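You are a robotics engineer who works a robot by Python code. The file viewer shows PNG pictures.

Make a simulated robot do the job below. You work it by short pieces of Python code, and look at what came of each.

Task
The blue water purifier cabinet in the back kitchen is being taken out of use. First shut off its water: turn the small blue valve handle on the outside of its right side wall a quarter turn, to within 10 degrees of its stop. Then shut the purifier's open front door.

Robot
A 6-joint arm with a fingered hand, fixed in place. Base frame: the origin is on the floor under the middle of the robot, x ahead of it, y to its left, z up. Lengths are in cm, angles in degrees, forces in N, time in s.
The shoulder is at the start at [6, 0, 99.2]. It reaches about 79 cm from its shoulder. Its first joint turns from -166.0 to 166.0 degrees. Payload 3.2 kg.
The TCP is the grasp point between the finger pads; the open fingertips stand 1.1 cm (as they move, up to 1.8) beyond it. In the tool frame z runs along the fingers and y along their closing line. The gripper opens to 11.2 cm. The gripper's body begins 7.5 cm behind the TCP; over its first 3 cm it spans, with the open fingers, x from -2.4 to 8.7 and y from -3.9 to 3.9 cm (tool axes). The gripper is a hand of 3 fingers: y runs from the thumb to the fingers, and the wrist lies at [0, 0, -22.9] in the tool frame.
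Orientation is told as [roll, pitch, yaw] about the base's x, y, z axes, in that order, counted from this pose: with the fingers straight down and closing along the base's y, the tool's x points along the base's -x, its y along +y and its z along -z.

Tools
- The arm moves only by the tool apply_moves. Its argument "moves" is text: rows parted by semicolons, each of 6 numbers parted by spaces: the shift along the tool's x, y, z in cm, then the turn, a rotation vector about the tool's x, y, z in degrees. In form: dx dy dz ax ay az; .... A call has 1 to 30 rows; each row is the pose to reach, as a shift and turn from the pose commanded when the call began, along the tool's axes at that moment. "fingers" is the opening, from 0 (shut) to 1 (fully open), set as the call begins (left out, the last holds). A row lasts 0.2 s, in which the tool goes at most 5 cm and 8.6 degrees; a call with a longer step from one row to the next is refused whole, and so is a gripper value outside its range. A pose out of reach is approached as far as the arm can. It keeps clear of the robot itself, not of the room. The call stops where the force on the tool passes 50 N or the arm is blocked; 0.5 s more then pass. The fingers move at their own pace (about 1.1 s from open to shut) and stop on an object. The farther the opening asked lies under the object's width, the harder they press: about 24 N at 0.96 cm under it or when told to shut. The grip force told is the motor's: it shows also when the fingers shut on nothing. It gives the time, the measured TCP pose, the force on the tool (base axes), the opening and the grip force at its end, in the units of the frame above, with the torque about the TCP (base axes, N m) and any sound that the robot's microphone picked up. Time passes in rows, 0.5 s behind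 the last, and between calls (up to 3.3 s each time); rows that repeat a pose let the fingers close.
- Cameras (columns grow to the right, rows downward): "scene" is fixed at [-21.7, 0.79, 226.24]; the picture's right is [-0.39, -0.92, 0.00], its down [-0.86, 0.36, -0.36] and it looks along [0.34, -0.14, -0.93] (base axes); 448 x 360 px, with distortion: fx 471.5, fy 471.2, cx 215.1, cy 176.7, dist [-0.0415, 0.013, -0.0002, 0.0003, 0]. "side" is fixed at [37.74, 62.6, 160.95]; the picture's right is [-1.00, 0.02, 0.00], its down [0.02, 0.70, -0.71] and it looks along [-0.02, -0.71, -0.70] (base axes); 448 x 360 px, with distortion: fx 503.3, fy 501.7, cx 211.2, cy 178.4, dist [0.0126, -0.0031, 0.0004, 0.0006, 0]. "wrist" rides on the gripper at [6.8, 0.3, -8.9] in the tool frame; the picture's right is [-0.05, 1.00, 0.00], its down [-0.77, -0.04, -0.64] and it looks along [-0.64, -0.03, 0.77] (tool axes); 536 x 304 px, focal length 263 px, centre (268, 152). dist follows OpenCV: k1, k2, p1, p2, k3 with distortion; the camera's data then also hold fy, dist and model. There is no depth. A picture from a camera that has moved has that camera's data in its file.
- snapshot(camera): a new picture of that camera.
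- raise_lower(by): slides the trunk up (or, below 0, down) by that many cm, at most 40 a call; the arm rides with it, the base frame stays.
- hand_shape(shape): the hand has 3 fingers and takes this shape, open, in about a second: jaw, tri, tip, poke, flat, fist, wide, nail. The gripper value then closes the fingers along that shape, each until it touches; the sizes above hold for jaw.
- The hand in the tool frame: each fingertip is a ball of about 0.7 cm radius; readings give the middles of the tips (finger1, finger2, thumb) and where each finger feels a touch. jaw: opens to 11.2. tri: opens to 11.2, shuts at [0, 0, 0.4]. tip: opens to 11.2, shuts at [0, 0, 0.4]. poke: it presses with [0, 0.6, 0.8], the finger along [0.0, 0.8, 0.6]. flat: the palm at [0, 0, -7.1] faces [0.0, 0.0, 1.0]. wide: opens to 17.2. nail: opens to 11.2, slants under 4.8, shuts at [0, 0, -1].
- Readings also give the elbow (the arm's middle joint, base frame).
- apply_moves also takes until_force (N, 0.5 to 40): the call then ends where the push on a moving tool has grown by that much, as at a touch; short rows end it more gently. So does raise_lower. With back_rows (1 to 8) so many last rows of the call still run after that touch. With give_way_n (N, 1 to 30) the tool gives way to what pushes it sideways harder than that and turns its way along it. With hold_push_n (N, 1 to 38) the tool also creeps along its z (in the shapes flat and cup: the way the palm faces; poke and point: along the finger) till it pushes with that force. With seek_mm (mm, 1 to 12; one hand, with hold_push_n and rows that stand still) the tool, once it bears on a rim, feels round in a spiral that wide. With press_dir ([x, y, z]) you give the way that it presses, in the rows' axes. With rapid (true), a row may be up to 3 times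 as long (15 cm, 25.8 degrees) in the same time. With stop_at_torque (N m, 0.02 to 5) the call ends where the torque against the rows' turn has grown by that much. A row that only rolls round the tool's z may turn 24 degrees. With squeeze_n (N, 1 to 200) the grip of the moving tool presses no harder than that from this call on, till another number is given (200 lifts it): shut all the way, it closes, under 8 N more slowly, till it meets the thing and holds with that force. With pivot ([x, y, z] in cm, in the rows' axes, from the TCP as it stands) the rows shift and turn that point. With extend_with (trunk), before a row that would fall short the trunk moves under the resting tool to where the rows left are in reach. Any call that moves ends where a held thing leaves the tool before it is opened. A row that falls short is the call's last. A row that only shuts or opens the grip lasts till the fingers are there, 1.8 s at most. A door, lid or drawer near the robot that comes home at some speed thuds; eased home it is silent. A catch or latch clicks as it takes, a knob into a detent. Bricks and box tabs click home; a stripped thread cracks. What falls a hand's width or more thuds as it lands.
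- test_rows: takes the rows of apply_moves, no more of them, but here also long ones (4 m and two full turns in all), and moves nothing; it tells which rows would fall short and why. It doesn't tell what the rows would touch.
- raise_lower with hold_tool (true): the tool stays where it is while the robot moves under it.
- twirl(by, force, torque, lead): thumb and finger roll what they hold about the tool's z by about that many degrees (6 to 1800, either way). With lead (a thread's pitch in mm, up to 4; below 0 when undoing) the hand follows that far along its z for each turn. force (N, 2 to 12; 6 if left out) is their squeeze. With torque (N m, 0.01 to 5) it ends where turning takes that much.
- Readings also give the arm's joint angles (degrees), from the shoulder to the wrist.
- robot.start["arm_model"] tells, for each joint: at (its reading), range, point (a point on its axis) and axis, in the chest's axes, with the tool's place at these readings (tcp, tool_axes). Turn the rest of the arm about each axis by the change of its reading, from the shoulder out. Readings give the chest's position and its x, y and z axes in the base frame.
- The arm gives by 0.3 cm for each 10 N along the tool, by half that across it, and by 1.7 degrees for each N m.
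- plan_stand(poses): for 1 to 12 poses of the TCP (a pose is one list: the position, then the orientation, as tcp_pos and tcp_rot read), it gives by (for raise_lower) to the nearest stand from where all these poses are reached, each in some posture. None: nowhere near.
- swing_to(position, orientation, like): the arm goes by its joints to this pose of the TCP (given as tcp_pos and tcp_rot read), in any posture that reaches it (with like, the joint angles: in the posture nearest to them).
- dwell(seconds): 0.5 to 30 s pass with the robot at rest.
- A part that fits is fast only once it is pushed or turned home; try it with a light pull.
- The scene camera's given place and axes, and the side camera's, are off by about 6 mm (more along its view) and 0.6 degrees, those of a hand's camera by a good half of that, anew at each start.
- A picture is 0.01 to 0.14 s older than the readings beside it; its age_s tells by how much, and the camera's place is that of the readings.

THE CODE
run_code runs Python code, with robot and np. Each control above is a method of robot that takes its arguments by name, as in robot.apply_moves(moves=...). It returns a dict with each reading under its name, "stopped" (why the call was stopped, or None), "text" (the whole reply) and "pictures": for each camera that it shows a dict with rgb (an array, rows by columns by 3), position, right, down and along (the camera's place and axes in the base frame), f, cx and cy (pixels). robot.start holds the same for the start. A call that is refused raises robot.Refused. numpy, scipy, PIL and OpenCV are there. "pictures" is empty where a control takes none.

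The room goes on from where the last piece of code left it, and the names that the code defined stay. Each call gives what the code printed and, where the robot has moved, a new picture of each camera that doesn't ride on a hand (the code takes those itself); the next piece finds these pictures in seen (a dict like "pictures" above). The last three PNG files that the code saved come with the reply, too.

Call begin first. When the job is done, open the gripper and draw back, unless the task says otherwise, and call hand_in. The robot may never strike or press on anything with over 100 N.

Request:
begin()

```text
The code runs in /workdir/runs/start0.
t: 0.0
tcp_pos: [20.55, -35.14, 87.06]
tcp_rot: [-0.2, 0.3, -0.1]
contact_force: [-0.4, 0.1, -0.4]
wrist_torque: [0.06, 0.03, -0.01]
opening: 11.23
finger_force: 0.1
shape: jaw
fingertips: [[1.04, 6.27, 0.48], [-1.02, 6.15, 0.52], [-0.04, -6.3, 0.38]]
joint angles: [67.4, 25.6, 0.0, 104.8, -15.8, 57.8, -172.5]
elbow: [12.19, -14.27, 124.48]
trunk travel left (down, up): [-47.5, 11.5]
chest position: [0.07, -0.09, 99.05]
chest axes: [[1.0, 0.0004, 0.0001], [-0.0004, 1.0, 0.0], [-0.0001, 0.0, 1.0]]
at 0 s; pictures: scene, side
```

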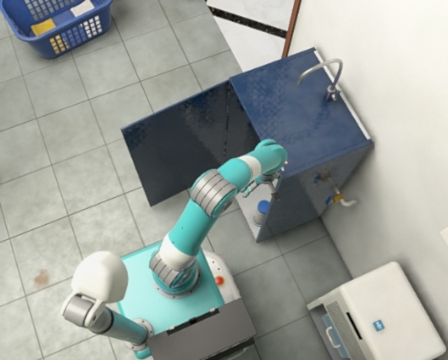

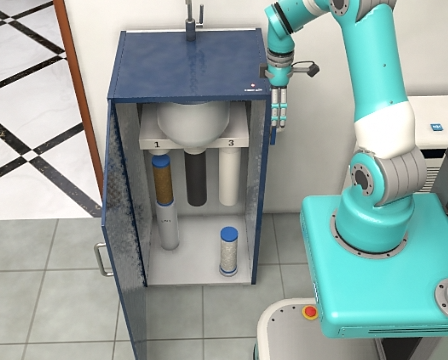

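```python
import numpy as np, cv2
from PIL import Image
print(robot.start.keys())
print(robot.start['arm_model'])
print({k:(v if k!='pictures' else None) for k,v in robot.start.items()})
def save(p,name,scale=3,crop=None):
    im=p['rgb']
    if crop: im=im[crop[1]:crop[3],crop[0]:crop[2]]
    Image.fromarray(cv2.resize(im,None,fx=scale,fy=scale,interpolation=cv2.INTER_CUBIC)).save(name)
P={}
for c in ['scene','side','wrist']:
    r=robot.snapshot(camera=c)
    P[c]=r['pictures'][c]
    print({k:v for k,v in P[c].items() if k!='rgb'})
    save(P[c],c+'.png')
```

```text
dict_keys(['stopped', 'text', 't', 'tcp_pos', 'tcp_rot', 'contact_force', 'wrist_torque', 'opening', 'finger_force', 'shape', 'fingertips', 'joint angles', 'elbow', 'trunk travel left (down, up)', 'chest position', 'chest axes', 'pictures', 'arm_model'])
{'at': [67.36, 25.59, 0.0, 104.8, -15.75, 57.83, -172.46], 'range': [[-164.0, 164.0], [-84.0, 118.0], [0.0, 0.0], [2.0, 147.0], [-164.0, 164.0], [-164.0, 164.0], [-172.0, 172.0]], 'point': [[6.0, 0.0, -15.22], [6.01, 0.0, 0.01], [7.48, -3.54, 8.01], [12.1, -14.61, 25.22], [15.4, -22.51, 22.38], [20.61, -35.0, 10.87], [20.59, -35.02, 3.87]], 'axis': [[-0.0001, 0.0, -1.0], [0.9229, 0.385, -0.0001], [0.0, 0.0, 0.0], [0.9229, 0.385, -0.0001], [0.2932, -0.7029, -0.648], [0.8572, 0.1099, -0.5032], [-0.0031, -0.0032, -1.0]], 'slides': [False, False, False, False, False, False, False], 'tcp': [20.54, -35.08, -12.0], 'tool_axes': [[-1.0, 0.0025, 0.0031], [0.0025, 1.0, -0.0032], [-0.0031, -0.0032, -1.0]]}
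{'stopped': None, 'text': 't: 0.0\ntcp_pos: [20.55, -35.14, 87.06]\ntcp_rot: [-0.2, 0.3, -0.1]\ncontact_force: [-0.4, 0.1, -0.4]\nwrist_torque: [0.06, 0.03, -0.01]\nopening: 11.23\nfinger_force: 0.1\nshape: jaw\nfingertips: [[1.04, 6.27, 0.48], [-1.02, 6.15, 0.52], [-0.04, -6.3, 0.38]]\njoint angles: [67.4, 25.6, 0.0, 104.8, -15.8, 57.8, -172.5]\nelbow: [12.19, -14.27, 124.48]\ntrunk travel left (down, up): [-47.5, 11.5]\nchest position: [0.07, -0.09, 99.05]\nchest axes: [[1.0, 0.0004, 0.0001], [-0.0004, 1.0, 0.0], [-0.0001, 0.0, 1.0]]', 't': 0.0, 'tcp_pos': [20.55, -35.14, 87.06], 'tcp_rot': [-0.2, 0.3, -0.1], 'contact_force': [-0.4, 0.1, -0.4], 'wrist_torque': [0.06, 0.03, -0.01], 'opening': 11.23, 'finger_force': 0.1, 'shape': 'jaw', 'fingertips': [[1.04, 6.27, 0.48], [-1.02, 6.15, 0.52], [-0.04, -6.3, 0.38]], 'joint angles': [67.4, 25.6, 0.0, 104.8, -15.8, 57.8, -172.5], 'elbow': [12.19, -14.27, 124.48], 'trunk travel left (down, up)': [-47.5, 11.5], 'chest position': [0.07, -0.09, 99.05], 'chest axes': [[1.0, 0.0004, 0.0001], [-0.0004, 1.0, 0.0], [-0.0001, 0.0, 1.0]], 'pictures': None, 'arm_model': {'at': [67.36, 25.59, 0.0, 104.8, -15.75, 57.83, -172.46], 'range': [[-164.0, 164.0], [-84.0, 118.0], [0.0, 0.0], [2.0, 147.0], [-164.0, 164.0], [-164.0, 164.0], [-172.0, 172.0]], 'point': [[6.0, 0.0, -15.22], [6.01, 0.0, 0.01], [7.48, -3.54, 8.01], [12.1, -14.61, 25.22], [15.4, -22.51, 22.38], [20.61, -35.0, 10.87], [20.59, -35.02, 3.87]], 'axis': [[-0.0001, 0.0, -1.0], [0.9229, 0.385, -0.0001], [0.0, 0.0, 0.0], [0.9229, 0.385, -0.0001], [0.2932, -0.7029, -0.648], [0.8572, 0.1099, -0.5032], [-0.0031, -0.0032, -1.0]], 'slides': [False, False, False, False, False, False, False], 'tcp': [20.54, -35.08, -12.0], 'tool_axes': [[-1.0, 0.0025, 0.0031], [0.0025, 1.0, -0.0032], [-0.0031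, -0.0032, -1.0]]}}
{'position': array([-21.7 ,   0.79, 226.24]), 'right': array([-0.3898, -0.9209,  0.    ]), 'down': array([-0.8574,  0.3629, -0.3649]), 'along': array([ 0.3361, -0.1422, -0.931 ]), 'f': 471.5, 'cx': 215.1, 'cy': 176.7, 'fy': 471.2, 'dist': array([-0.0415,  0.013 , -0.0002,  0.0003,  0.    ]), 'model': 'radial', 'age_s': 0.099}
{'position': array([ 37.74,  62.6 , 160.95]), 'right': array([-0.9997,  0.0249,  0.    ]), 'down': array([ 0.0175,  0.7034, -0.7105]), 'along': array([-0.0177, -0.7103, -0.7037]), 'f': 503.3, 'cx': 211.2, 'cy': 178.4, 'fy': 501.7, 'dist': array([ 0.0126, -0.0031,  0.0004,  0.0006,  0.    ]), 'model': 'radial', 'age_s': 0.117}
{'position': array([ 13.71, -34.71,  96.28]), 'right': array([ 0.0488,  0.9988, -0.0028]), 'down': array([ 0.7733, -0.036 ,  0.633 ]), 'along': array([ 0.6322, -0.033 , -0.7742]), 'f': 262.6, 'cx': 268.0, 'cy': 152.0, 'age_s': 0.113}
at 0 s; pictures: scene.png, side.png, wrist.png
```

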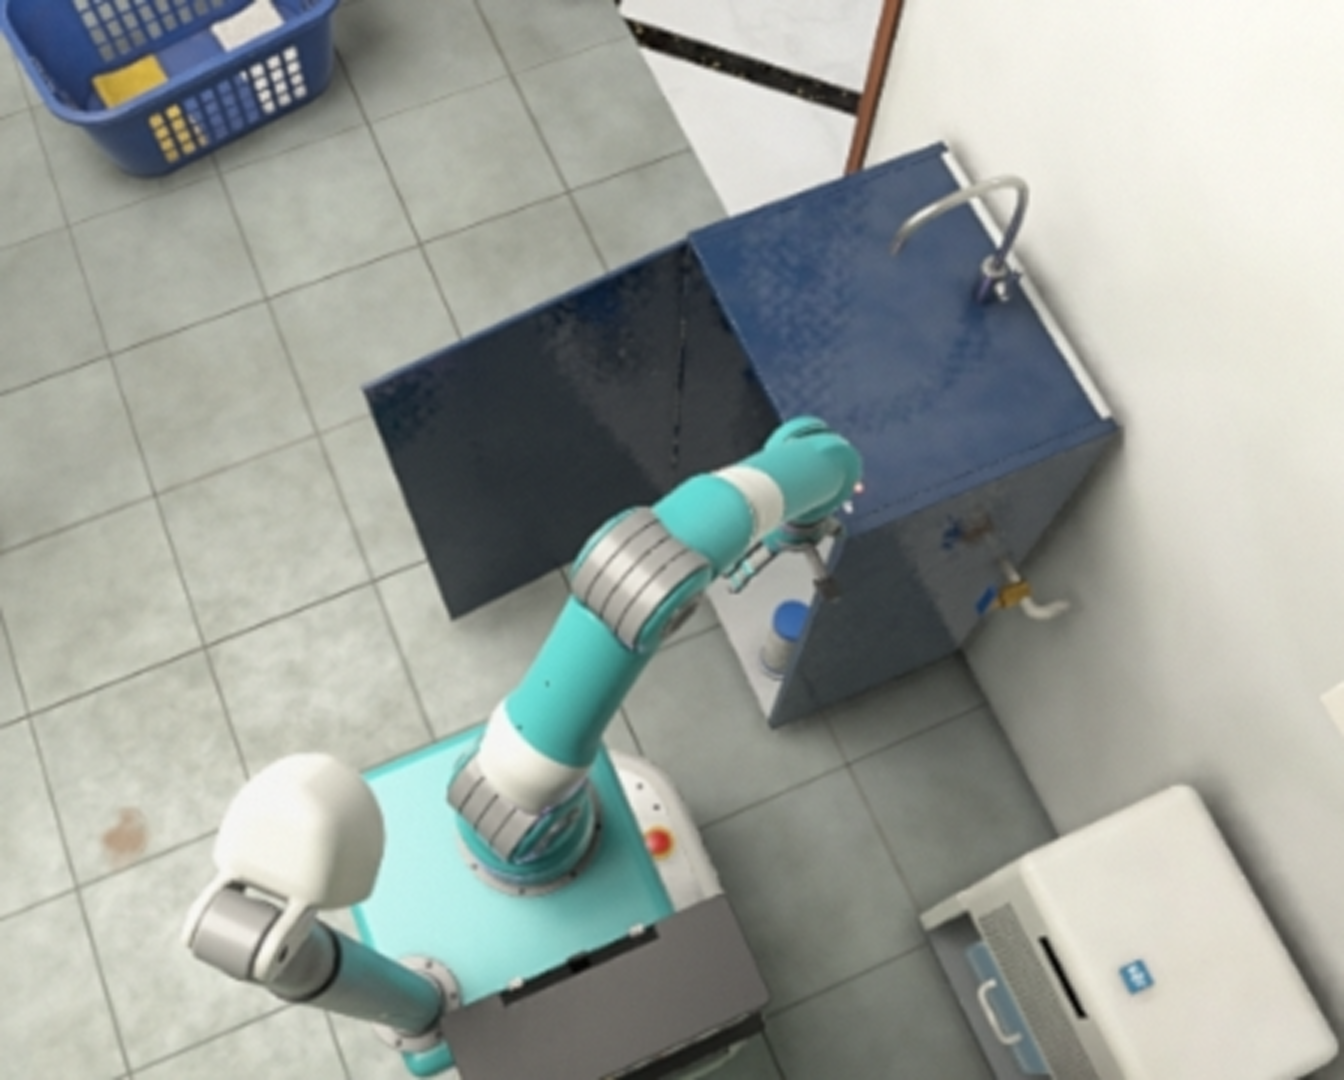

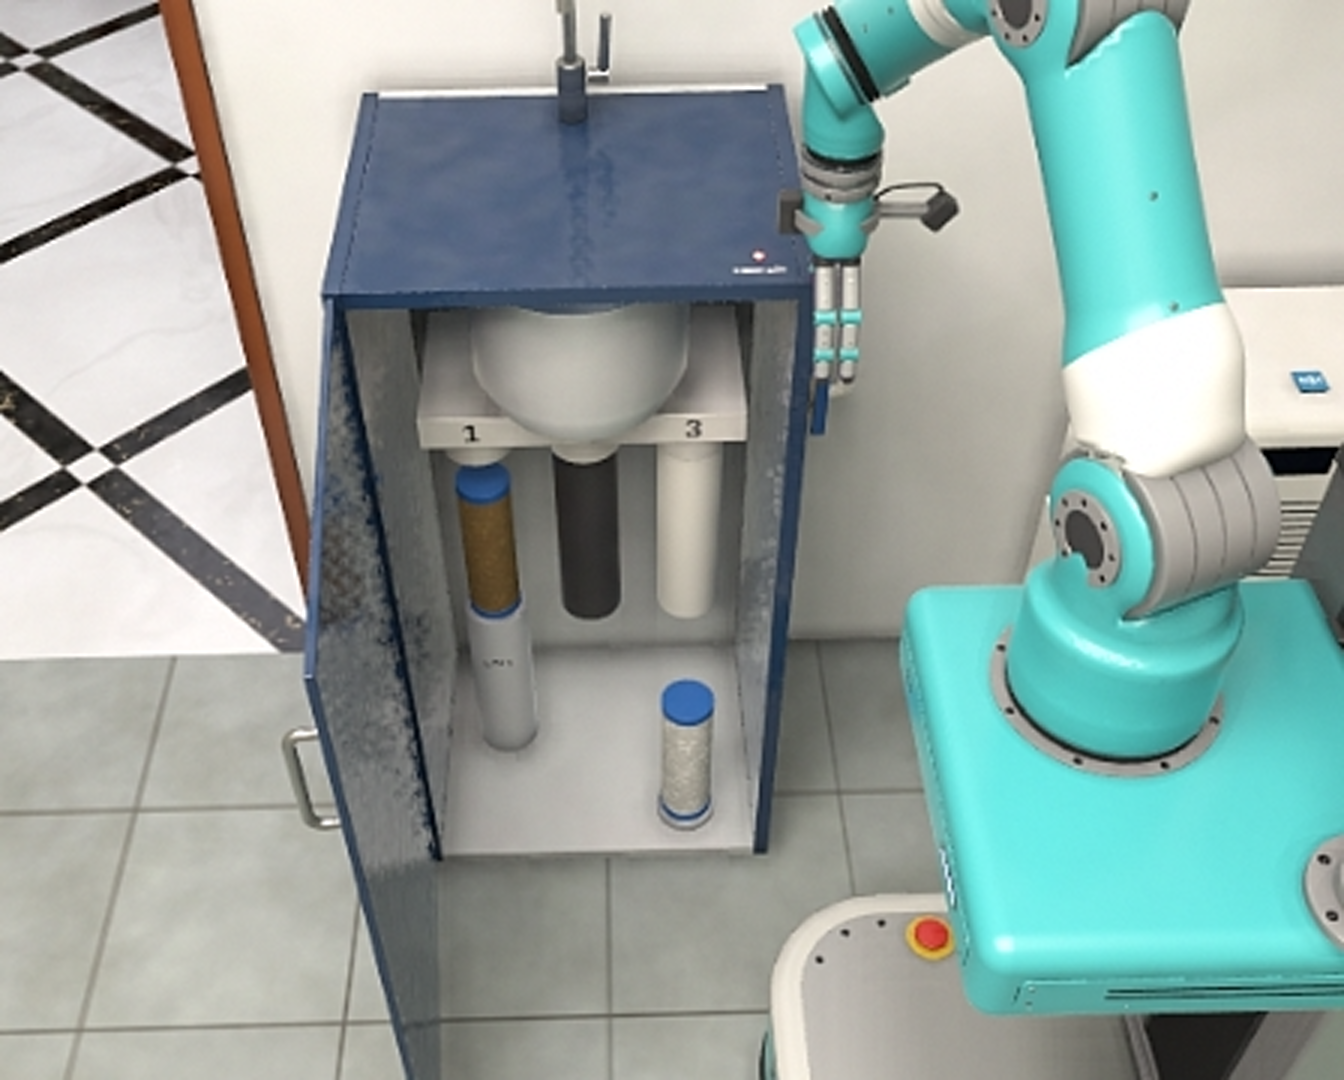

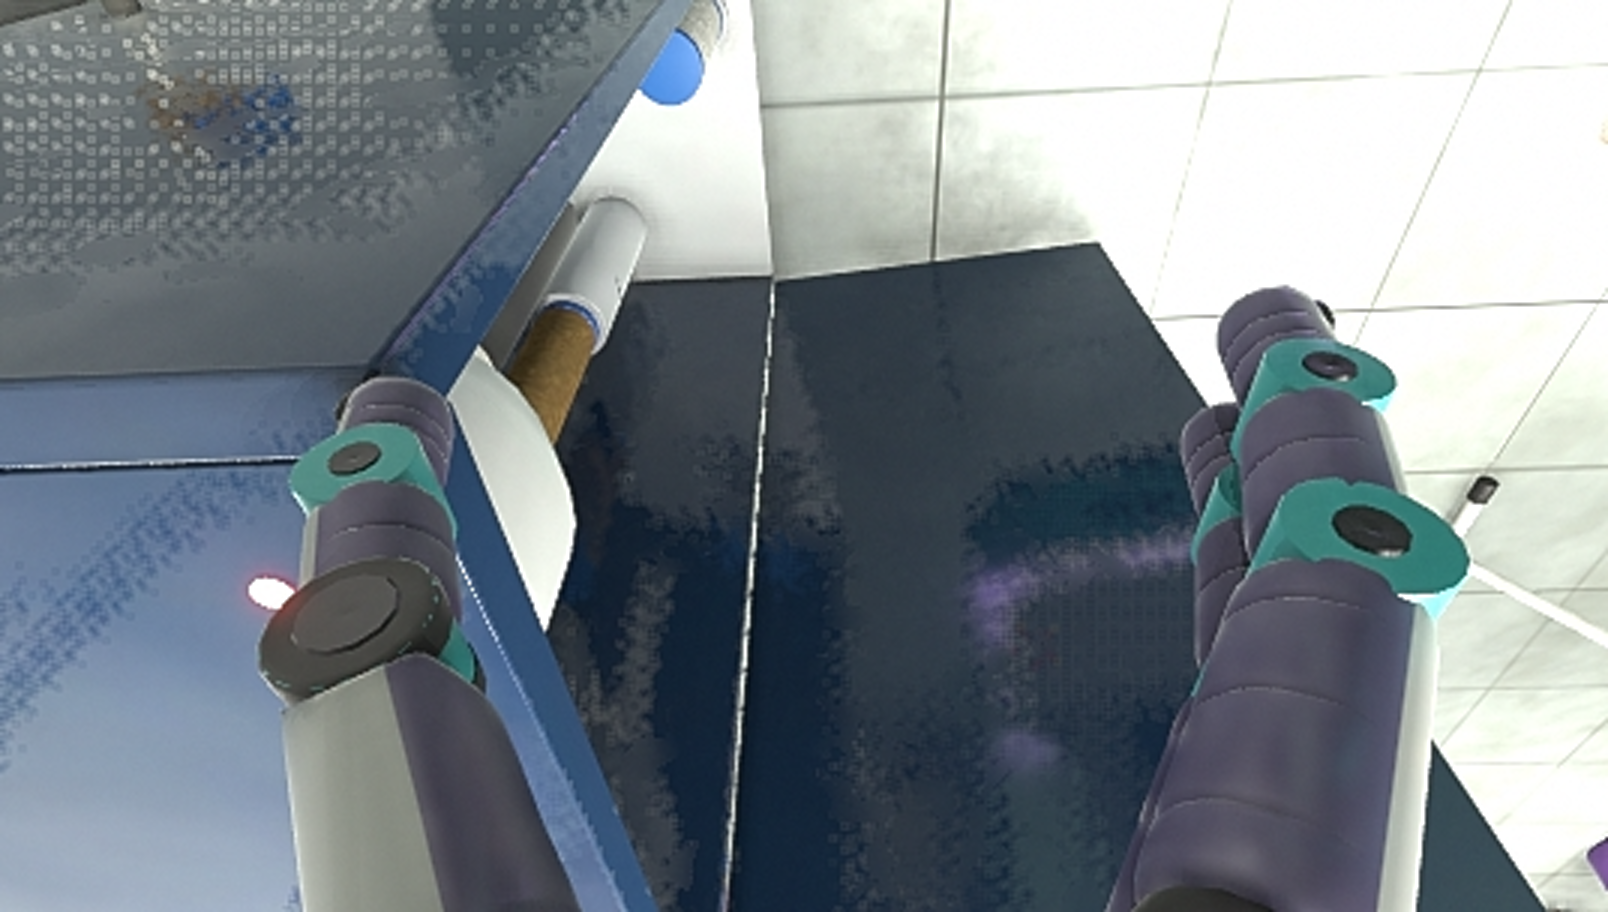

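```python
from scipy.spatial.transform import Rotation as Rot
def ray(p,u,v):
    fx=p['f'];fy=p.get('fy',fx)
    if 'dist' in p:
        K=np.array([[fx,0,p['cx']],[0,fy,p['cy']],[0,0,1]])
        x,y=cv2.undistortPoints(np.array([[[u,v]]],float),K,np.array(p['dist']))[0,0]
    else: x=(u-p['cx'])/fx;y=(v-p['cy'])/fy
    d=np.array(p['along'])+x*np.array(p['right'])+y*np.array(p['down'])
    return np.array(p['position'],float),d/np.linalg.norm(d)
def tri(obs):
    A=np.zeros((3,3));b=np.zeros(3);rs=[ray(*o) for o in obs]
    for o,d in rs:
        M=np.eye(3)-np.outer(d,d);A+=M;b+=M@o
    X=np.linalg.solve(A,b)
    return X.round(2),[round(float(np.linalg.norm(np.cross(X-o,d))),2) for o,d in rs]
def proj(p,X):
    d=np.array(X,float)-p['position']
    z=d@p['along'];x=d@p['right']/z;y=d@p['down']/z
    if 'dist' in p:
        k1,k2,p1,p2,k3=p['dist'];r2=x*x+y*y;s=1+k1*r2+k2*r2*r2
        x,y=x*s+2*p1*x*y+p2*(r2+2*x*x),y*s+p1*(r2+2*y*y)+2*p2*x*y
    return np.array([p['f']*x+p['cx'],p.get('fy',p['f'])*y+p['cy']])
def onplane(p,u,v,ax,val):
    o,d=ray(p,u,v);return (o+d*(val-o[ax])/d[ax]).round(2)
def s3(u,v,s=3,o=(0,0)): return ((u+.5)/s-.5+o[0],(v+.5)/s-.5+o[1])
P0=dict(P)
for n,a,b in [('FL',(690,236),(325,295)),('BL',(945,145),(363,94)),('BR',(1120,425),(783,86)),('FR',(845,535),(812,283)),('doortop',(364,388),(308,680)),('botFR',(772,725),(765,852)),('valve',(985,602),(820,410)),('filtertop',(790,618),(688,702))]:
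    print(n,tri([(P['scene'],*s3(*a)),(P['side'],*s3(*b))]))
print(tri([(P['scene'],*s3(452,618)),(P['wrist'],*s3(1100,243))]))
print(tri([(P['side'],*s3(440,858)),(P['wrist'],*s3(775,280))]))
save(P['scene'],'a.png',10,(295,155,385,225))
save(P['side'],'b.png',10,(245,95,315,165))
```

```text
FL (array([ 60.09, -39.2 ,  88.15]), [0.42, 0.42])
BL (array([ 60.21, -72.14,  88.14]), [0.61, 0.61])
BR (array([ 19.68, -72.45,  88.49]), [0.29, 0.29])
FR (array([ 20.14, -39.57,  88.28]), [0.58, 0.58])
doortop (array([56.3 ,  1.47, 87.89]), [0.42, 0.42])
botFR (array([ 19.49, -38.23,   7.38]), [0.25, 0.25])
valve (array([ 14.38, -61.13,  56.59]), [0.49, 0.49])
filtertop (array([ 28.89, -43.43,  29.47]), [0.32, 0.32])
(array([59.84,  2.34, -3.62]), [0.3, 0.3])
(array([ 59.1 , -40.81,   4.36]), [0.42, 0.42])
at 0 s; pictures: a.png, b.png
```

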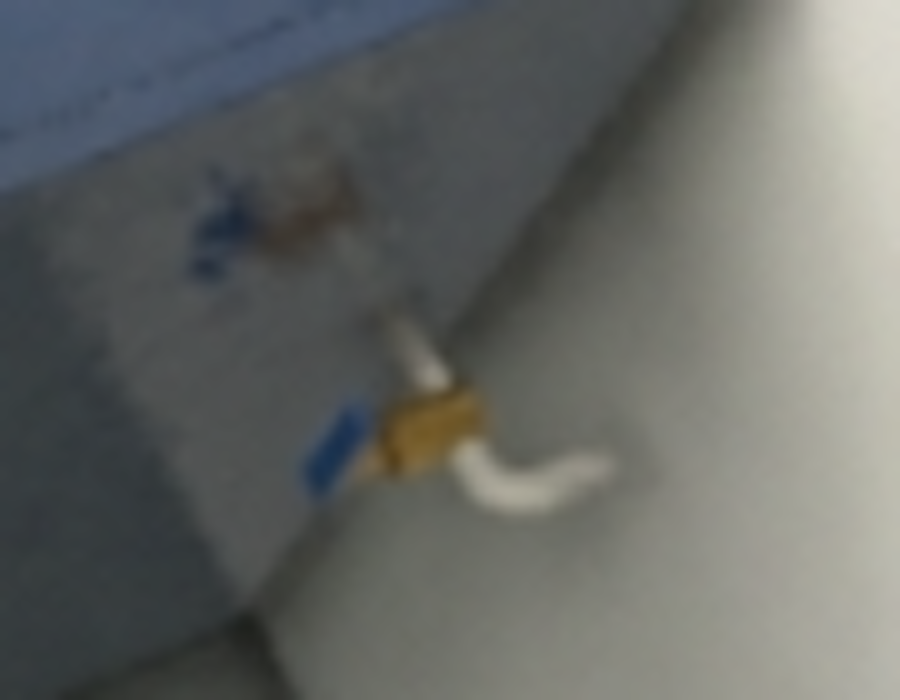

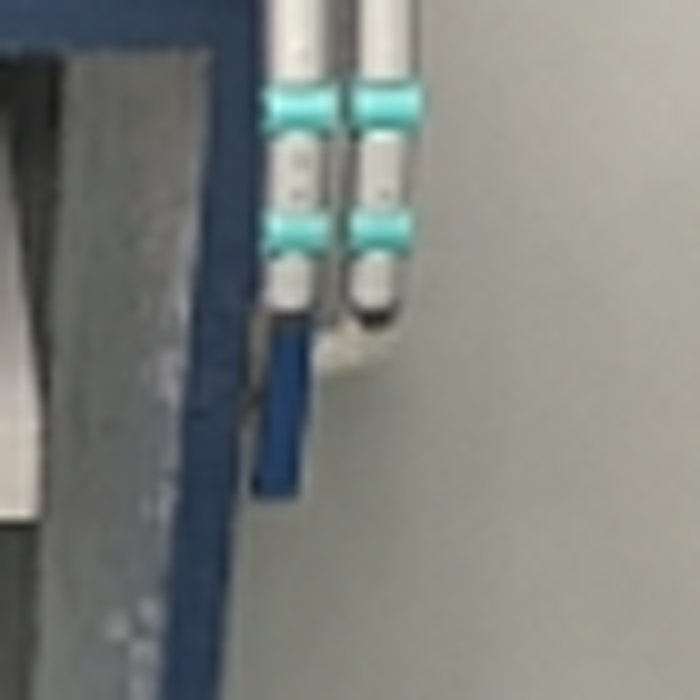

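```python
R0=np.diag([-1.,1,-1])
def Rm(rot): return Rot.from_euler('xyz',rot,degrees=True).as_matrix()@R0
def rpy(R): return Rot.from_matrix(R@R0.T).as_euler('xyz',degrees=True)
S=dict(robot.start)
def upd(r,pr=True):
    global S
    S=r
    if pr: print(r['text'])
    return r
def pose(): return np.array(S['tcp_pos'],float),Rm(S['tcp_rot'])
p,R=pose()
for t in S['fingertips']:
    X=p+R@np.array(t);print(X.round(1),(proj(P['side'],X)+.5)*3,(proj(P['scene'],X)+.5)*3,(proj(P['wrist'],X)+.5)*3)
print(tri([(P['side'],*s3(812,283)),(P['wrist'],*s3(375,365))]))
print(tri([(P['side'],*s3(759,256)),(P['wrist'],*s3(270,592))]),tri([(P['scene'],*s3(859,488)),(P['wrist'],*s3(270,592))]),tri([(P['scene'],*s3(859,488)),(P['side'],*s3(759,256))]))
def rows_to(pt,Rt=None,step=3.,astep=6.,p0=None,Rs=None):
    p,R=pose()
    if p0 is not None:p=p0
    if Rs is not None:R=Rs
    if Rt is None:Rt=R
    d=R.T@(np.array(pt,float)-p);w=Rot.from_matrix(R.T@Rt).as_rotvec(degrees=True)
    n=int(max(1,np.ceil(np.linalg.norm(d)/step),np.ceil(np.linalg.norm(w)/astep)))
    return [np.r_[d*k/n,w*k/n] for k in range(1,n+1)]
def fmt(rows): return '; '.join(' '.join('%.3f'%x for x in r) for r in rows)
r=upd(robot.apply_moves(moves=fmt(rows_to(p+[0,0,8])),until_force=10))
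```

```text
[ 19.5 -28.9  86.6] [839.78724722 385.58673914] [754.18769405 578.00739277] [1245.43303562  323.65530959]
[ 21.6 -29.   86.5] [813.16055868 385.51265747] [747.10337672 560.7578531 ] [1196.04118004  438.10691577]
[ 20.6 -41.4  86.7] [809.16197116 289.86461379] [857.79690389 525.41549002] [387.1458077 423.9380647]
(array([ 20.02, -41.75,  86.61]), [0.47, 0.47])
(array([ 24.37, -45.32,  86.99]), [0.39, 0.39]) (array([ 23.62, -43.6 ,  87.67]), [0.59, 0.59]) (array([ 24.25, -43.15,  88.58]), [0.54, 0.54])
t: 1.5
tcp_pos: [20.69, -34.9, 89.65]
tcp_rot: [-0.7, 0.3, -0.6]
contact_force: [0.2, 0.9, 0.2]
wrist_torque: [0.01, -0.01, 0.01]
opening: 11.23
finger_force: 0.1
shape: jaw
fingertips: [[1.04, 6.27, 0.48], [-1.02, 6.15, 0.52], [-0.04, -6.3, 0.38]]
joint angles: [66.8, 22.7, 0.0, 103.3, -17.7, 62.6, -172.6]
elbow: [11.78, -13.36, 125.25]
out of reach, approached as far as the arm can: row 2 (row 2: joint 6 at its end (1 is at the shoulder); short by 2.8 cm and 1.0 degrees)
joints allow a turn about the tool's z of: [340.0, 0.0]
trunk travel left (down, up): [-47.5, 11.5]
chest position: [0.07, -0.09, 99.05]
chest axes: [[1.0, -0.0001, 0.0001], [0.0001, 1.0, 0.0], [-0.0001, 0.0, 1.0]]
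at 2 s; pictures: scene, side
```

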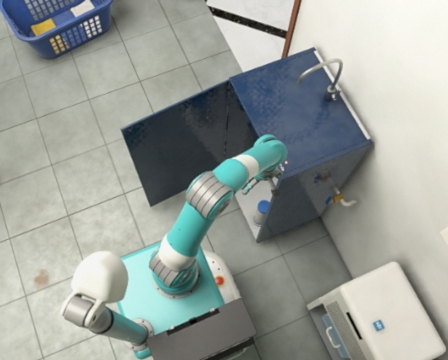

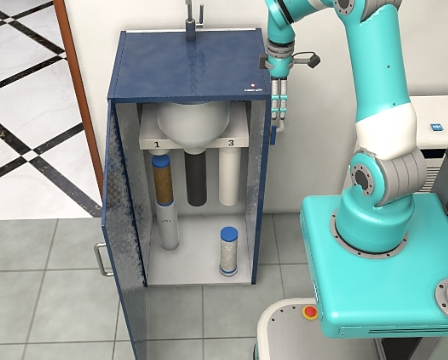

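```python
AM=robot.start['arm_model']
from scipy.optimize import least_squares
IDX=[0,1,3,4,5,6]
def fk(q,chest=(0.07,-0.09,99.05),full=False):
    Rr=np.eye(3);t=np.zeros(3);pts=[]
    for i in range(7):
        P_=np.array(AM['point'][i]);pts.append(Rr@P_+t+chest)
        if i==2: continue
        a=np.array(AM['axis'][i]);a=a/np.linalg.norm(a)
        Q=Rot.from_rotvec(a*np.radians(q[i]-AM['at'][i])).as_matrix()
        t=t+Rr@(P_-Q@P_);Rr=Rr@Q
    p=Rr@np.array(AM['tcp'])+t+chest
    T=Rot.from_matrix(np.array(AM['tool_axes']).T).as_matrix()
    if full: return p,Rr@T,np.array(pts)
    return p,Rr@T
lo=np.array([AM['range'][i][0] for i in IDX]);hi=np.array([AM['range'][i][1] for i in IDX])
def q7(x): 
    q=np.zeros(7);q[IDX]=x;return q
def ik(p,R,q0,cz):
    ch=np.array([0.07,-0.09,cz])
    def f(x):
        pp,RR=fk(q7(x),ch);return np.r_[pp-p,Rot.from_matrix(RR@R.T).as_rotvec()*30]
    x0=np.clip(np.array(q0,float)[IDX],lo+.01,hi-.01)
    s=least_squares(f,x0,bounds=(lo,hi));return q7(s.x),np.linalg.norm(s.fun)
def ikall(p,R,cz,n=16):
    out=[];rng=np.random.default_rng(0)
    for k in range(n):
        x=rng.uniform(lo,hi);x[0]=np.degrees(np.arctan2(-p[1],p[0]-6));x[1]=40;x[2]=70
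        q,e=ik(np.array(p,float),R,q7(x),cz)
        if e<.1 and not any(np.abs(q-o).max()<3 for o in out): out.append(q)
    return [o.round(1) for o in out]
print(fk(S['joint angles'],full=True))
r=upd(robot.raise_lower(by=6))
for c in ['scene','side','wrist']:
    P[c]=robot.snapshot(camera=c)['pictures'][c]
save(P['wrist'],'wrist.png')
save(P['side'],'b.png',10,(245,95,315,165))
```

```text
(array([ 20.77157328, -35.00804077,  89.55147902]), array([[-0.99991524,  0.01125763, -0.00654065],
       [ 0.01134059,  0.99985392, -0.01278768],
       [ 0.00639573, -0.01286077, -0.99989684]]), array([[ 6.07000000e+00, -9.00000000e-02,  8.38300000e+01],
       [ 6.07999960e+00, -8.99171484e-02,  9.90600000e+01],
       [ 7.42370167e+00, -3.24017993e+00,  1.07243081e+02],
       [ 1.18038360e+01, -1.34529557e+01,  1.25035973e+02],
       [ 1.52567071e+01, -2.14970130e+01,  1.22859641e+02],
       [ 2.09202259e+01, -3.47086665e+01,  1.12419283e+02],
       [ 2.08761954e+01, -3.47958280e+01,  1.05419907e+02]]))
t: 2.8
tcp_pos: [20.76, -35.02, 95.68]
tcp_rot: [-0.6, 0.4, -0.7]
contact_force: [-0.5, -1.0, -0.2]
wrist_torque: [-0.03, 0.0, 0.01]
opening: 11.23
finger_force: 0.0
shape: jaw
fingertips: [[1.04, 6.27, 0.48], [-1.02, 6.15, 0.52], [-0.04, -6.3, 0.38]]
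joint angles: [66.8, 22.8, 0.0, 103.2, -17.7, 62.7, -172.7]
elbow: [11.63, -13.36, 131.11]
trunk travel left (down, up): [-53.5, 5.5]
chest position: [0.0, -0.01, 105.2]
chest axes: [[1.0, 0.0, 0.0001], [0.0, 1.0, -0.0001], [-0.0001, 0.0001, 1.0]]
at 3 s; pictures: scene, side, wrist.png, b.png
```

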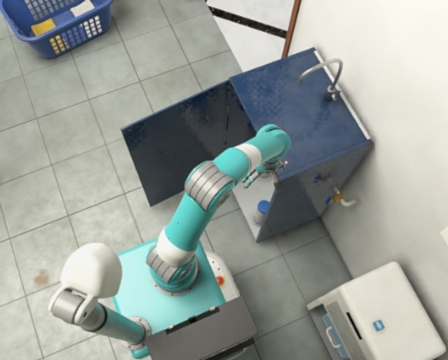

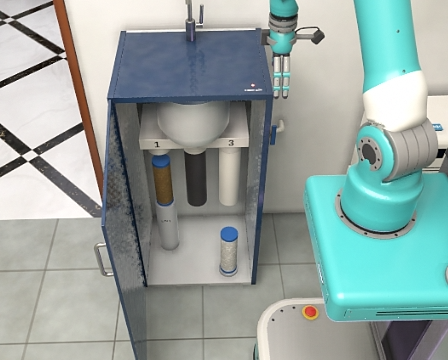

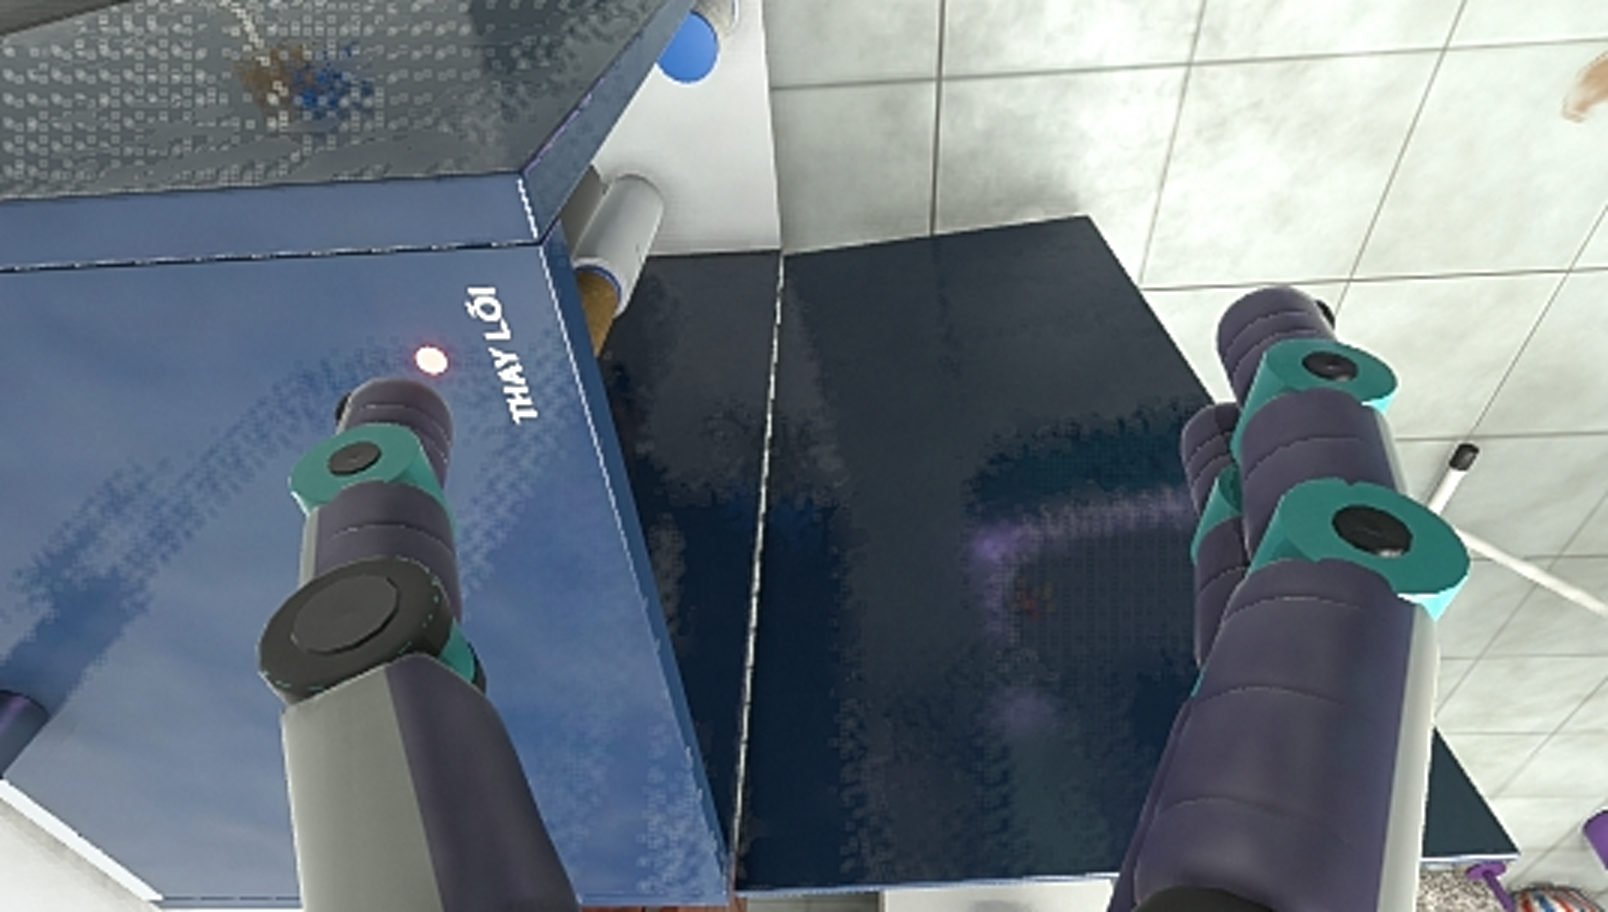

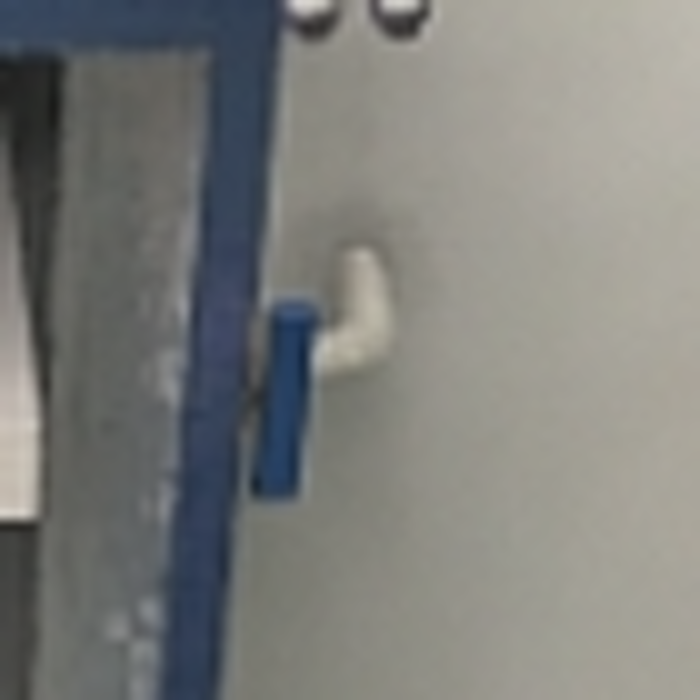

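```python
P1=dict(P)
print(tri([(P0['wrist'],*s3(375,365)),(P1['wrist'],*s3(520,172))]))
print(tri([(P0['wrist'],*s3(270,592)),(P1['wrist'],*s3(431,359))]))
print(tri([(P1['side'],*s3(308,680)),(P1['wrist'],*s3(1518,855))]))
print(tri([(P1['side'],*s3(325,295)),(P1['wrist'],*s3(728,900))]))
def Rzx(z,x):
    z=np.array(z,float);z/=np.linalg.norm(z);x=np.array(x,float);x-=z*(x@z);x/=np.linalg.norm(x)
    return np.c_[x,np.cross(z,x),z]
print(tri([(P0['scene'],*s3(357,420,10,(295,155))),(P1['side'],*s3(294,308,10,(245,95)))]))
print(tri([(P0['scene'],*s3(315,490,10,(295,155))),(P1['side'],*s3(275,495,10,(245,95)))]))
for cz in [85,75,65]:
  for nm,pp,RR in [('look',[3,-48,75],Rzx([.3,-1,-.4],[0,0,1])),('grip',[14.4,-62,56],Rzx([0,-1,0],[0,0,1])),('grip2',[14.4,-62,56],Rzx([0,-1,0],[-1,0,0]))]:
    print(cz,nm,ikall(np.array(pp),RR,cz,10))
```

```text
(array([ 19.99, -41.7 ,  85.96]), [0.0, 0.0])
(array([ 24.74, -45.49,  86.29]), [0.03, 0.03])
(array([57.22, -0.6 , 85.69]), [0.06, 0.06])
(array([ 60.97, -41.86,  86.16]), [0.32, 0.32])
(array([ 14.45, -60.95,  61.21]), [0.55, 0.55])
(array([ 14.31, -61.08,  53.28]), [0.6, 0.6])
85 look [array([108.6,  33.8,   0. , 132. , -21. , -67.8, 118.2]), array([108.6,  33.9,   0. , 132. , 121.8,  67.8, -99. ])]
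85 grip [array([ 78. ,  92.9,   0. ,  70.9,  38.4, -88.3, 112.4])]
85 grip2 [array([  78. ,   92.9,    0. ,   70.9,   38.4,  -88.2, -157.6])]
75 look [array([108.6,  15.5,   0. , 129.4, -39.1, -50.1, 132.3]), array([108.6,  15.5,   0. , 129.4, 114.6,  50.1, -74. ])]
75 grip [array([ 78. ,  73.6,   0. ,  90.1,  38.3, -88.1, 112.3])]
75 grip2 [array([  78. ,   73.6,    0. ,   90.1,   38.4,  -88.1, -157.7])]
65 look [array([108.6,   3.3,   0. , 119.1, -68.8, -38.7, 162.4]), array([108.6,   3.3,   0. , 119.1,  91.3,  38.7, -37.5])]
65 grip [array([ 78. ,  56.2,   0. , 100.5,  35.6, -79.5, 107.4])]
65 grip2 [array([  78. ,   56.2,    0. ,  100.5,   35.7,  -79.5, -162.6])]
at 3 s; pictures: none, as the robot has not moved
```

```python
print('logo',tri([(P0['scene'],*s3(1136,976)),(P0['side'],*s3(1309,382))]))
for z in [60,65,70]:
    print(z,[onplane(P0['scene'],*s3(*a),2,z) for a in [(1185,785),(1025,860),(922,915)]])
print('platform',[onplane(P0['side'],*s3(*a),2,82) for a in [(910,595),(985,960)]])
print('wall',onplane(P0['scene'],*s3(1055,835),2,0),onplane(P0['side'],*s3(850,638),2,0))
q0=np.array(S['joint angles'])
pl=np.array([3,-48,97.]);Rl=Rzx([.3,-1,-.4],[0,0,1])
q1,e=ik(pl,Rl,[108.6,33.8,0,132,-21,-67.8,118.2],105.2);print(q1,e,rpy(Rl))
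for s in np.linspace(0,1,11):
    pp,RR,pts=fk(q0+(q1-q0)*s,(0,0,105.2),True);print(round(s,1),pp.round(1),RR[:,2].round(2),pts[5].round(1))
```

```text
logo (array([-32.35, -52.8 ,  66.2 ]), [0.49, 0.49])
60 [array([-16.44, -70.85,  60.  ]), array([-16.68, -49.11,  60.  ]), array([-17.53, -35.26,  60.  ])]
65 [array([-16.6 , -68.69,  65.  ]), array([-16.83, -47.61,  65.  ]), array([-17.65, -34.17,  65.  ])]
70 [array([-16.76, -66.54,  70.  ]), array([-16.98, -46.11,  70.  ]), array([-17.78, -33.09,  70.  ])]
platform [array([ 16.24, -10.62,  82.  ]), array([16.4 , 18.29, 82.  ])]
wall [-13.27 -73.41   0.  ] [  3.69 -78.54   0.  ]
[108.57389313  30.23429297   0.         132.1322058  -23.55228742
 -64.59456754 119.85695037] 3.973408420155284e-14 [-6.36110936e-15  6.90366391e+01  1.06699244e+02]
0.0 [ 20.7 -34.9  95.7] [-0.01 -0.01 -1.  ] [ 20.9 -34.7 118.5]
0.1 [ 17.8 -38.5  94.3] [-0.02 -0.14 -0.99] [ 18.1 -35.2 116.9]
0.2 [ 15.  -41.6  93.3] [-0.02 -0.27 -0.96] [ 15.4 -35.4 115.3]
0.3 [ 12.4 -44.2  92.7] [-0.01 -0.39 -0.92] [ 12.7 -35.3 113.8]
0.4 [ 10.1 -46.3  92.5] [ 0.   -0.5  -0.87] [ 10.  -34.9 112.3]
0.5 [  8.1 -47.9  92.6] [ 0.03 -0.6  -0.8 ] [  7.4 -34.2 111. ]
0.6 [  6.4 -48.9  93. ] [ 0.06 -0.68 -0.73] [  4.9 -33.3 109.6]
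0.7 [  5.  -49.4  93.6] [ 0.11 -0.76 -0.65] [  2.6 -32.2 108.4]
0.8 [  4.  -49.4  94.5] [ 0.16 -0.82 -0.56] [  0.5 -30.8 107.2]
0.9 [  3.3 -48.9  95.6] [ 0.21 -0.86 -0.46] [ -1.5 -29.2 106.2]
1.0 [  2.9 -47.9  97. ] [ 0.27 -0.89 -0.36] [ -3.2 -27.5 105.2]
at 3 s; pictures: none, as the robot has not moved
```

```python
def snap(names=('wrist',),scale=3):
    out={}
    for c in names:
        out[c]=robot.snapshot(camera=c)['pictures'][c]
        save(out[c],c+'.png',scale)
    return out
r=upd(robot.swing_to(position=[3,-48,98],orientation=list(rpy(Rl)),like=list(q1)))
W=[snap()['wrist']]
```

```text
t: 7.6
tcp_pos: [3.08, -47.95, 97.93]
tcp_rot: [-0.4, 69.0, 106.3]
contact_force: [0.2, -0.1, -0.3]
wrist_torque: [0.01, 0.02, 0.02]
opening: 11.23
finger_force: 0.0
shape: jaw
fingertips: [[1.04, 6.27, 0.48], [-1.02, 6.15, 0.52], [-0.04, -6.3, 0.38]]
joint angles: [108.4, 28.3, 0.0, 132.0, -25.0, -62.9, 121.1]
elbow: [0.39, -16.34, 129.79]
trunk travel left (down, up): [-53.5, 5.5]
chest position: [0.0, -0.02, 105.2]
chest axes: [[1.0, 0.0, 0.0001], [0.0, 1.0, 0.0], [-0.0001, 0.0, 1.0]]
at 8 s; pictures: scene, side, wrist.png
```

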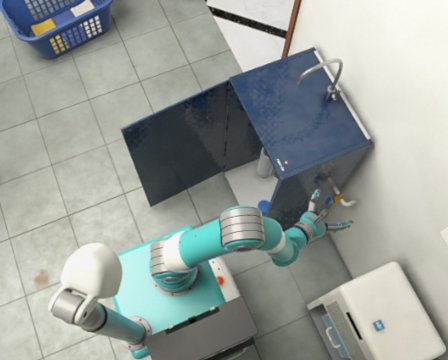

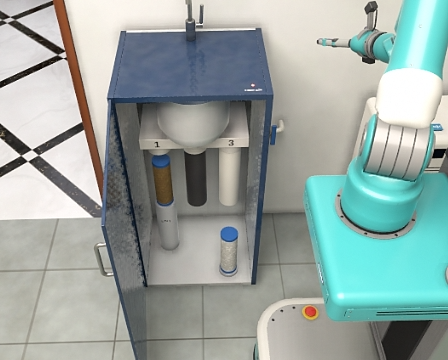

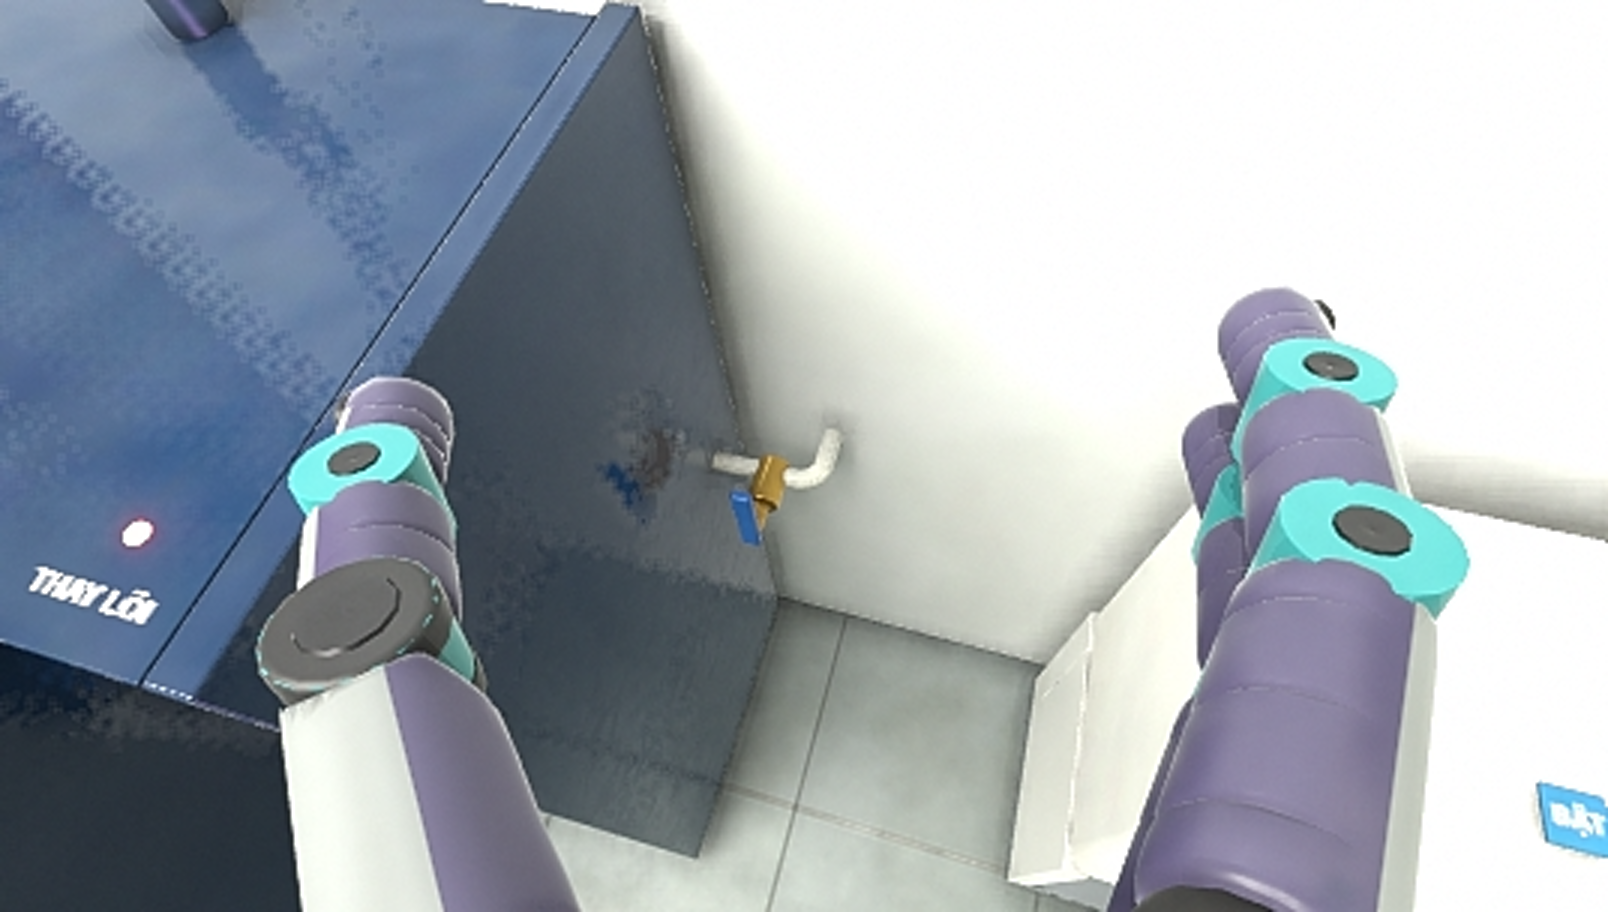

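```python
r=upd(robot.raise_lower(by=-30,until_force=10))
W.append(snap()['wrist'])
```

```text
t: 26.8
tcp_pos: [2.93, -48.05, 67.94]
tcp_rot: [0.0, 69.0, 106.7]
contact_force: [-0.3, 0.5, -0.1]
wrist_torque: [0.04, -0.03, 0.01]
opening: 11.23
finger_force: 0.1
shape: jaw
fingertips: [[1.04, 6.27, 0.48], [-1.02, 6.15, 0.52], [0.03, -6.43, 0.36]]
joint angles: [108.4, 28.4, 0.0, 131.9, -25.1, -62.7, 120.9]
elbow: [0.55, -16.18, 99.49]
trunk travel left (down, up): [-23.5, 35.5]
chest position: [-0.08, 0.07, 75.17]
chest axes: [[1.0, 0.0, 0.0001], [0.0, 1.0, 0.0], [-0.0001, 0.0, 1.0]]
at 27 s; pictures: scene, side, wrist.png
```

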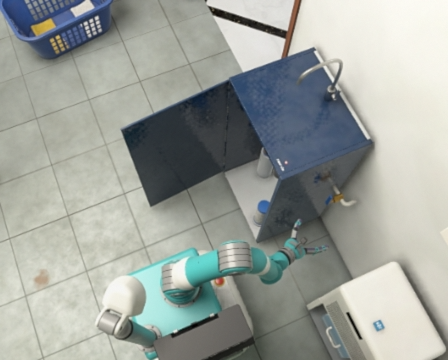

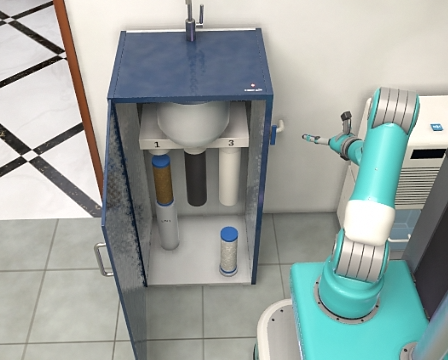

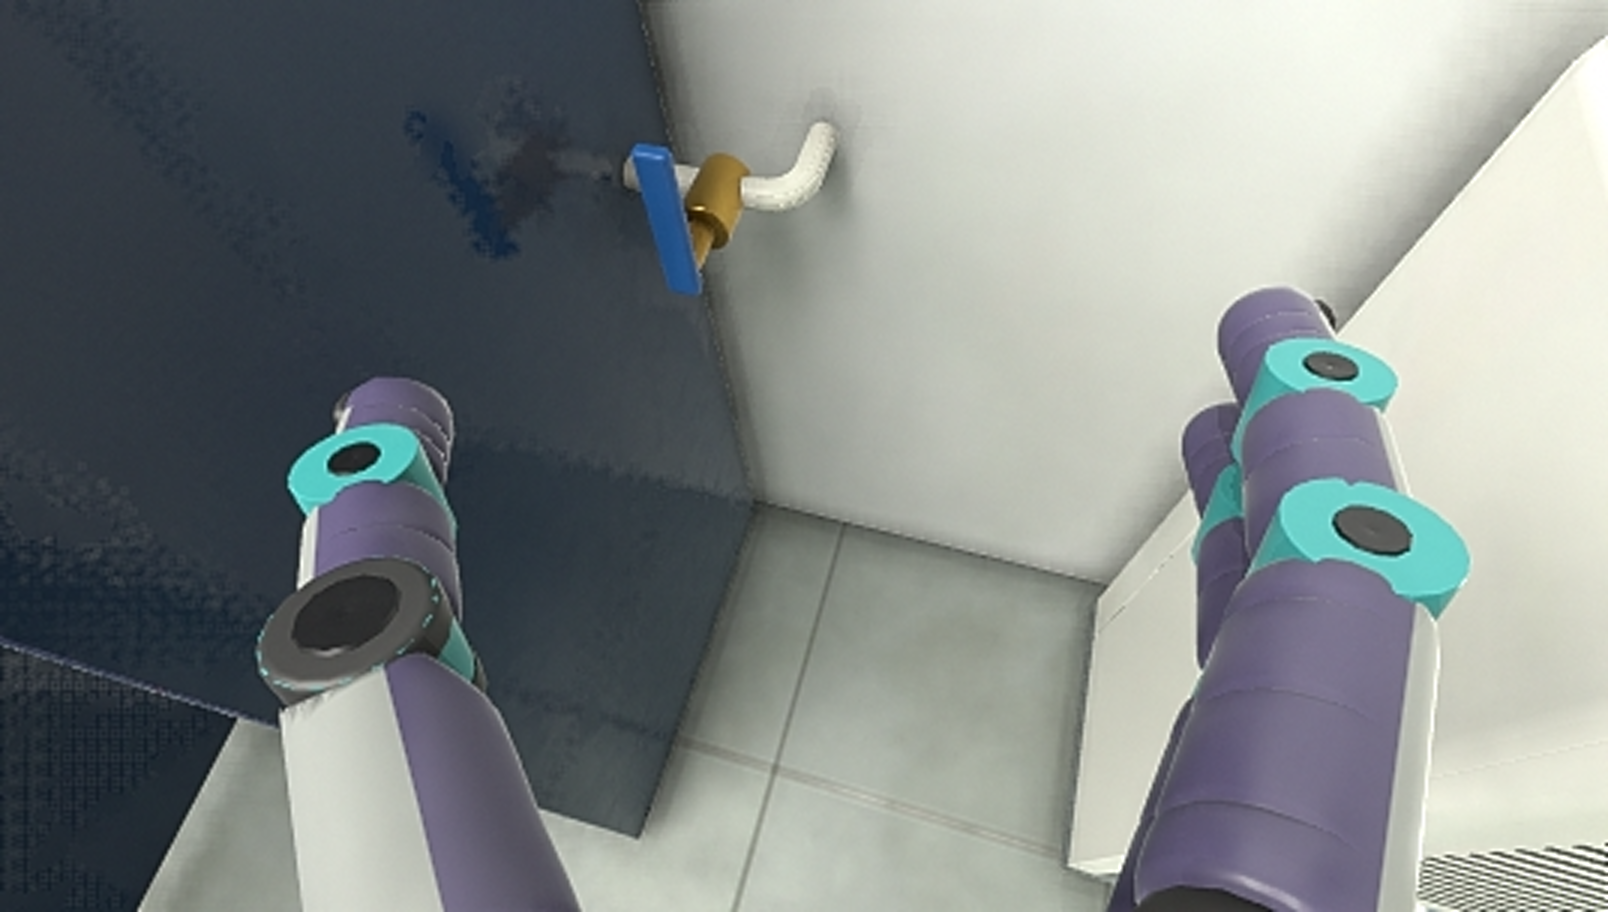

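```python
def go(pt,Rt=None,step=3.,astep=6.,pr=True,**kw):
    rows=rows_to(pt,Rt,step,astep)
    return upd(robot.apply_moves(moves=fmt(rows),**kw),pr)
print(tri([(W[0],*s3(739,494)),(W[1],*s3(650,151))]))
print(tri([(W[0],*s3(751,543)),(W[1],*s3(686,293))]))
Rv=Rzx([.45,-1,0],[0,0,1])
print(ik(np.array([7,-56,59.]),Rv,S['joint angles'],75.2))
r=go([7,-56,59],Rv,until_force=8)
W.append(snap()['wrist'])
```

```text
(array([ 14.77, -65.48,  56.64]), [0.05, 0.05])
(array([ 14.56, -65.07,  48.8 ]), [0.04, 0.04])
(array([103.58561141,  65.88809139,   0.        , 104.54092845,
        -7.79342135, -99.12127811, 126.3085884 ]), np.float64(1.3486224803860946e-14))
t: 32.2
tcp_pos: [6.99, -56.12, 59.13]
tcp_rot: [83.6, 89.8, -162.2]
contact_force: [-0.8, -0.3, 0.6]
wrist_torque: [0.01, -0.05, 0.01]
opening: 11.23
finger_force: 0.1
shape: jaw
fingertips: [[1.04, 6.27, 0.48], [-1.02, 6.15, 0.52], [0.03, -6.43, 0.36]]
joint angles: [103.2, 65.9, 0.0, 104.2, -7.5, -98.7, 126.0]
elbow: [-0.36, -27.22, 84.09]
joints allow a turn about the tool's z of: [40.0, -290.0]
trunk travel left (down, up): [-23.5, 35.5]
chest position: [-0.08, 0.06, 75.17]
chest axes: [[1.0, 0.0, 0.0001], [0.0, 1.0, 0.0002], [-0.0001, -0.0002, 1.0]]
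at 32 s; pictures: scene, side, wrist.png
```

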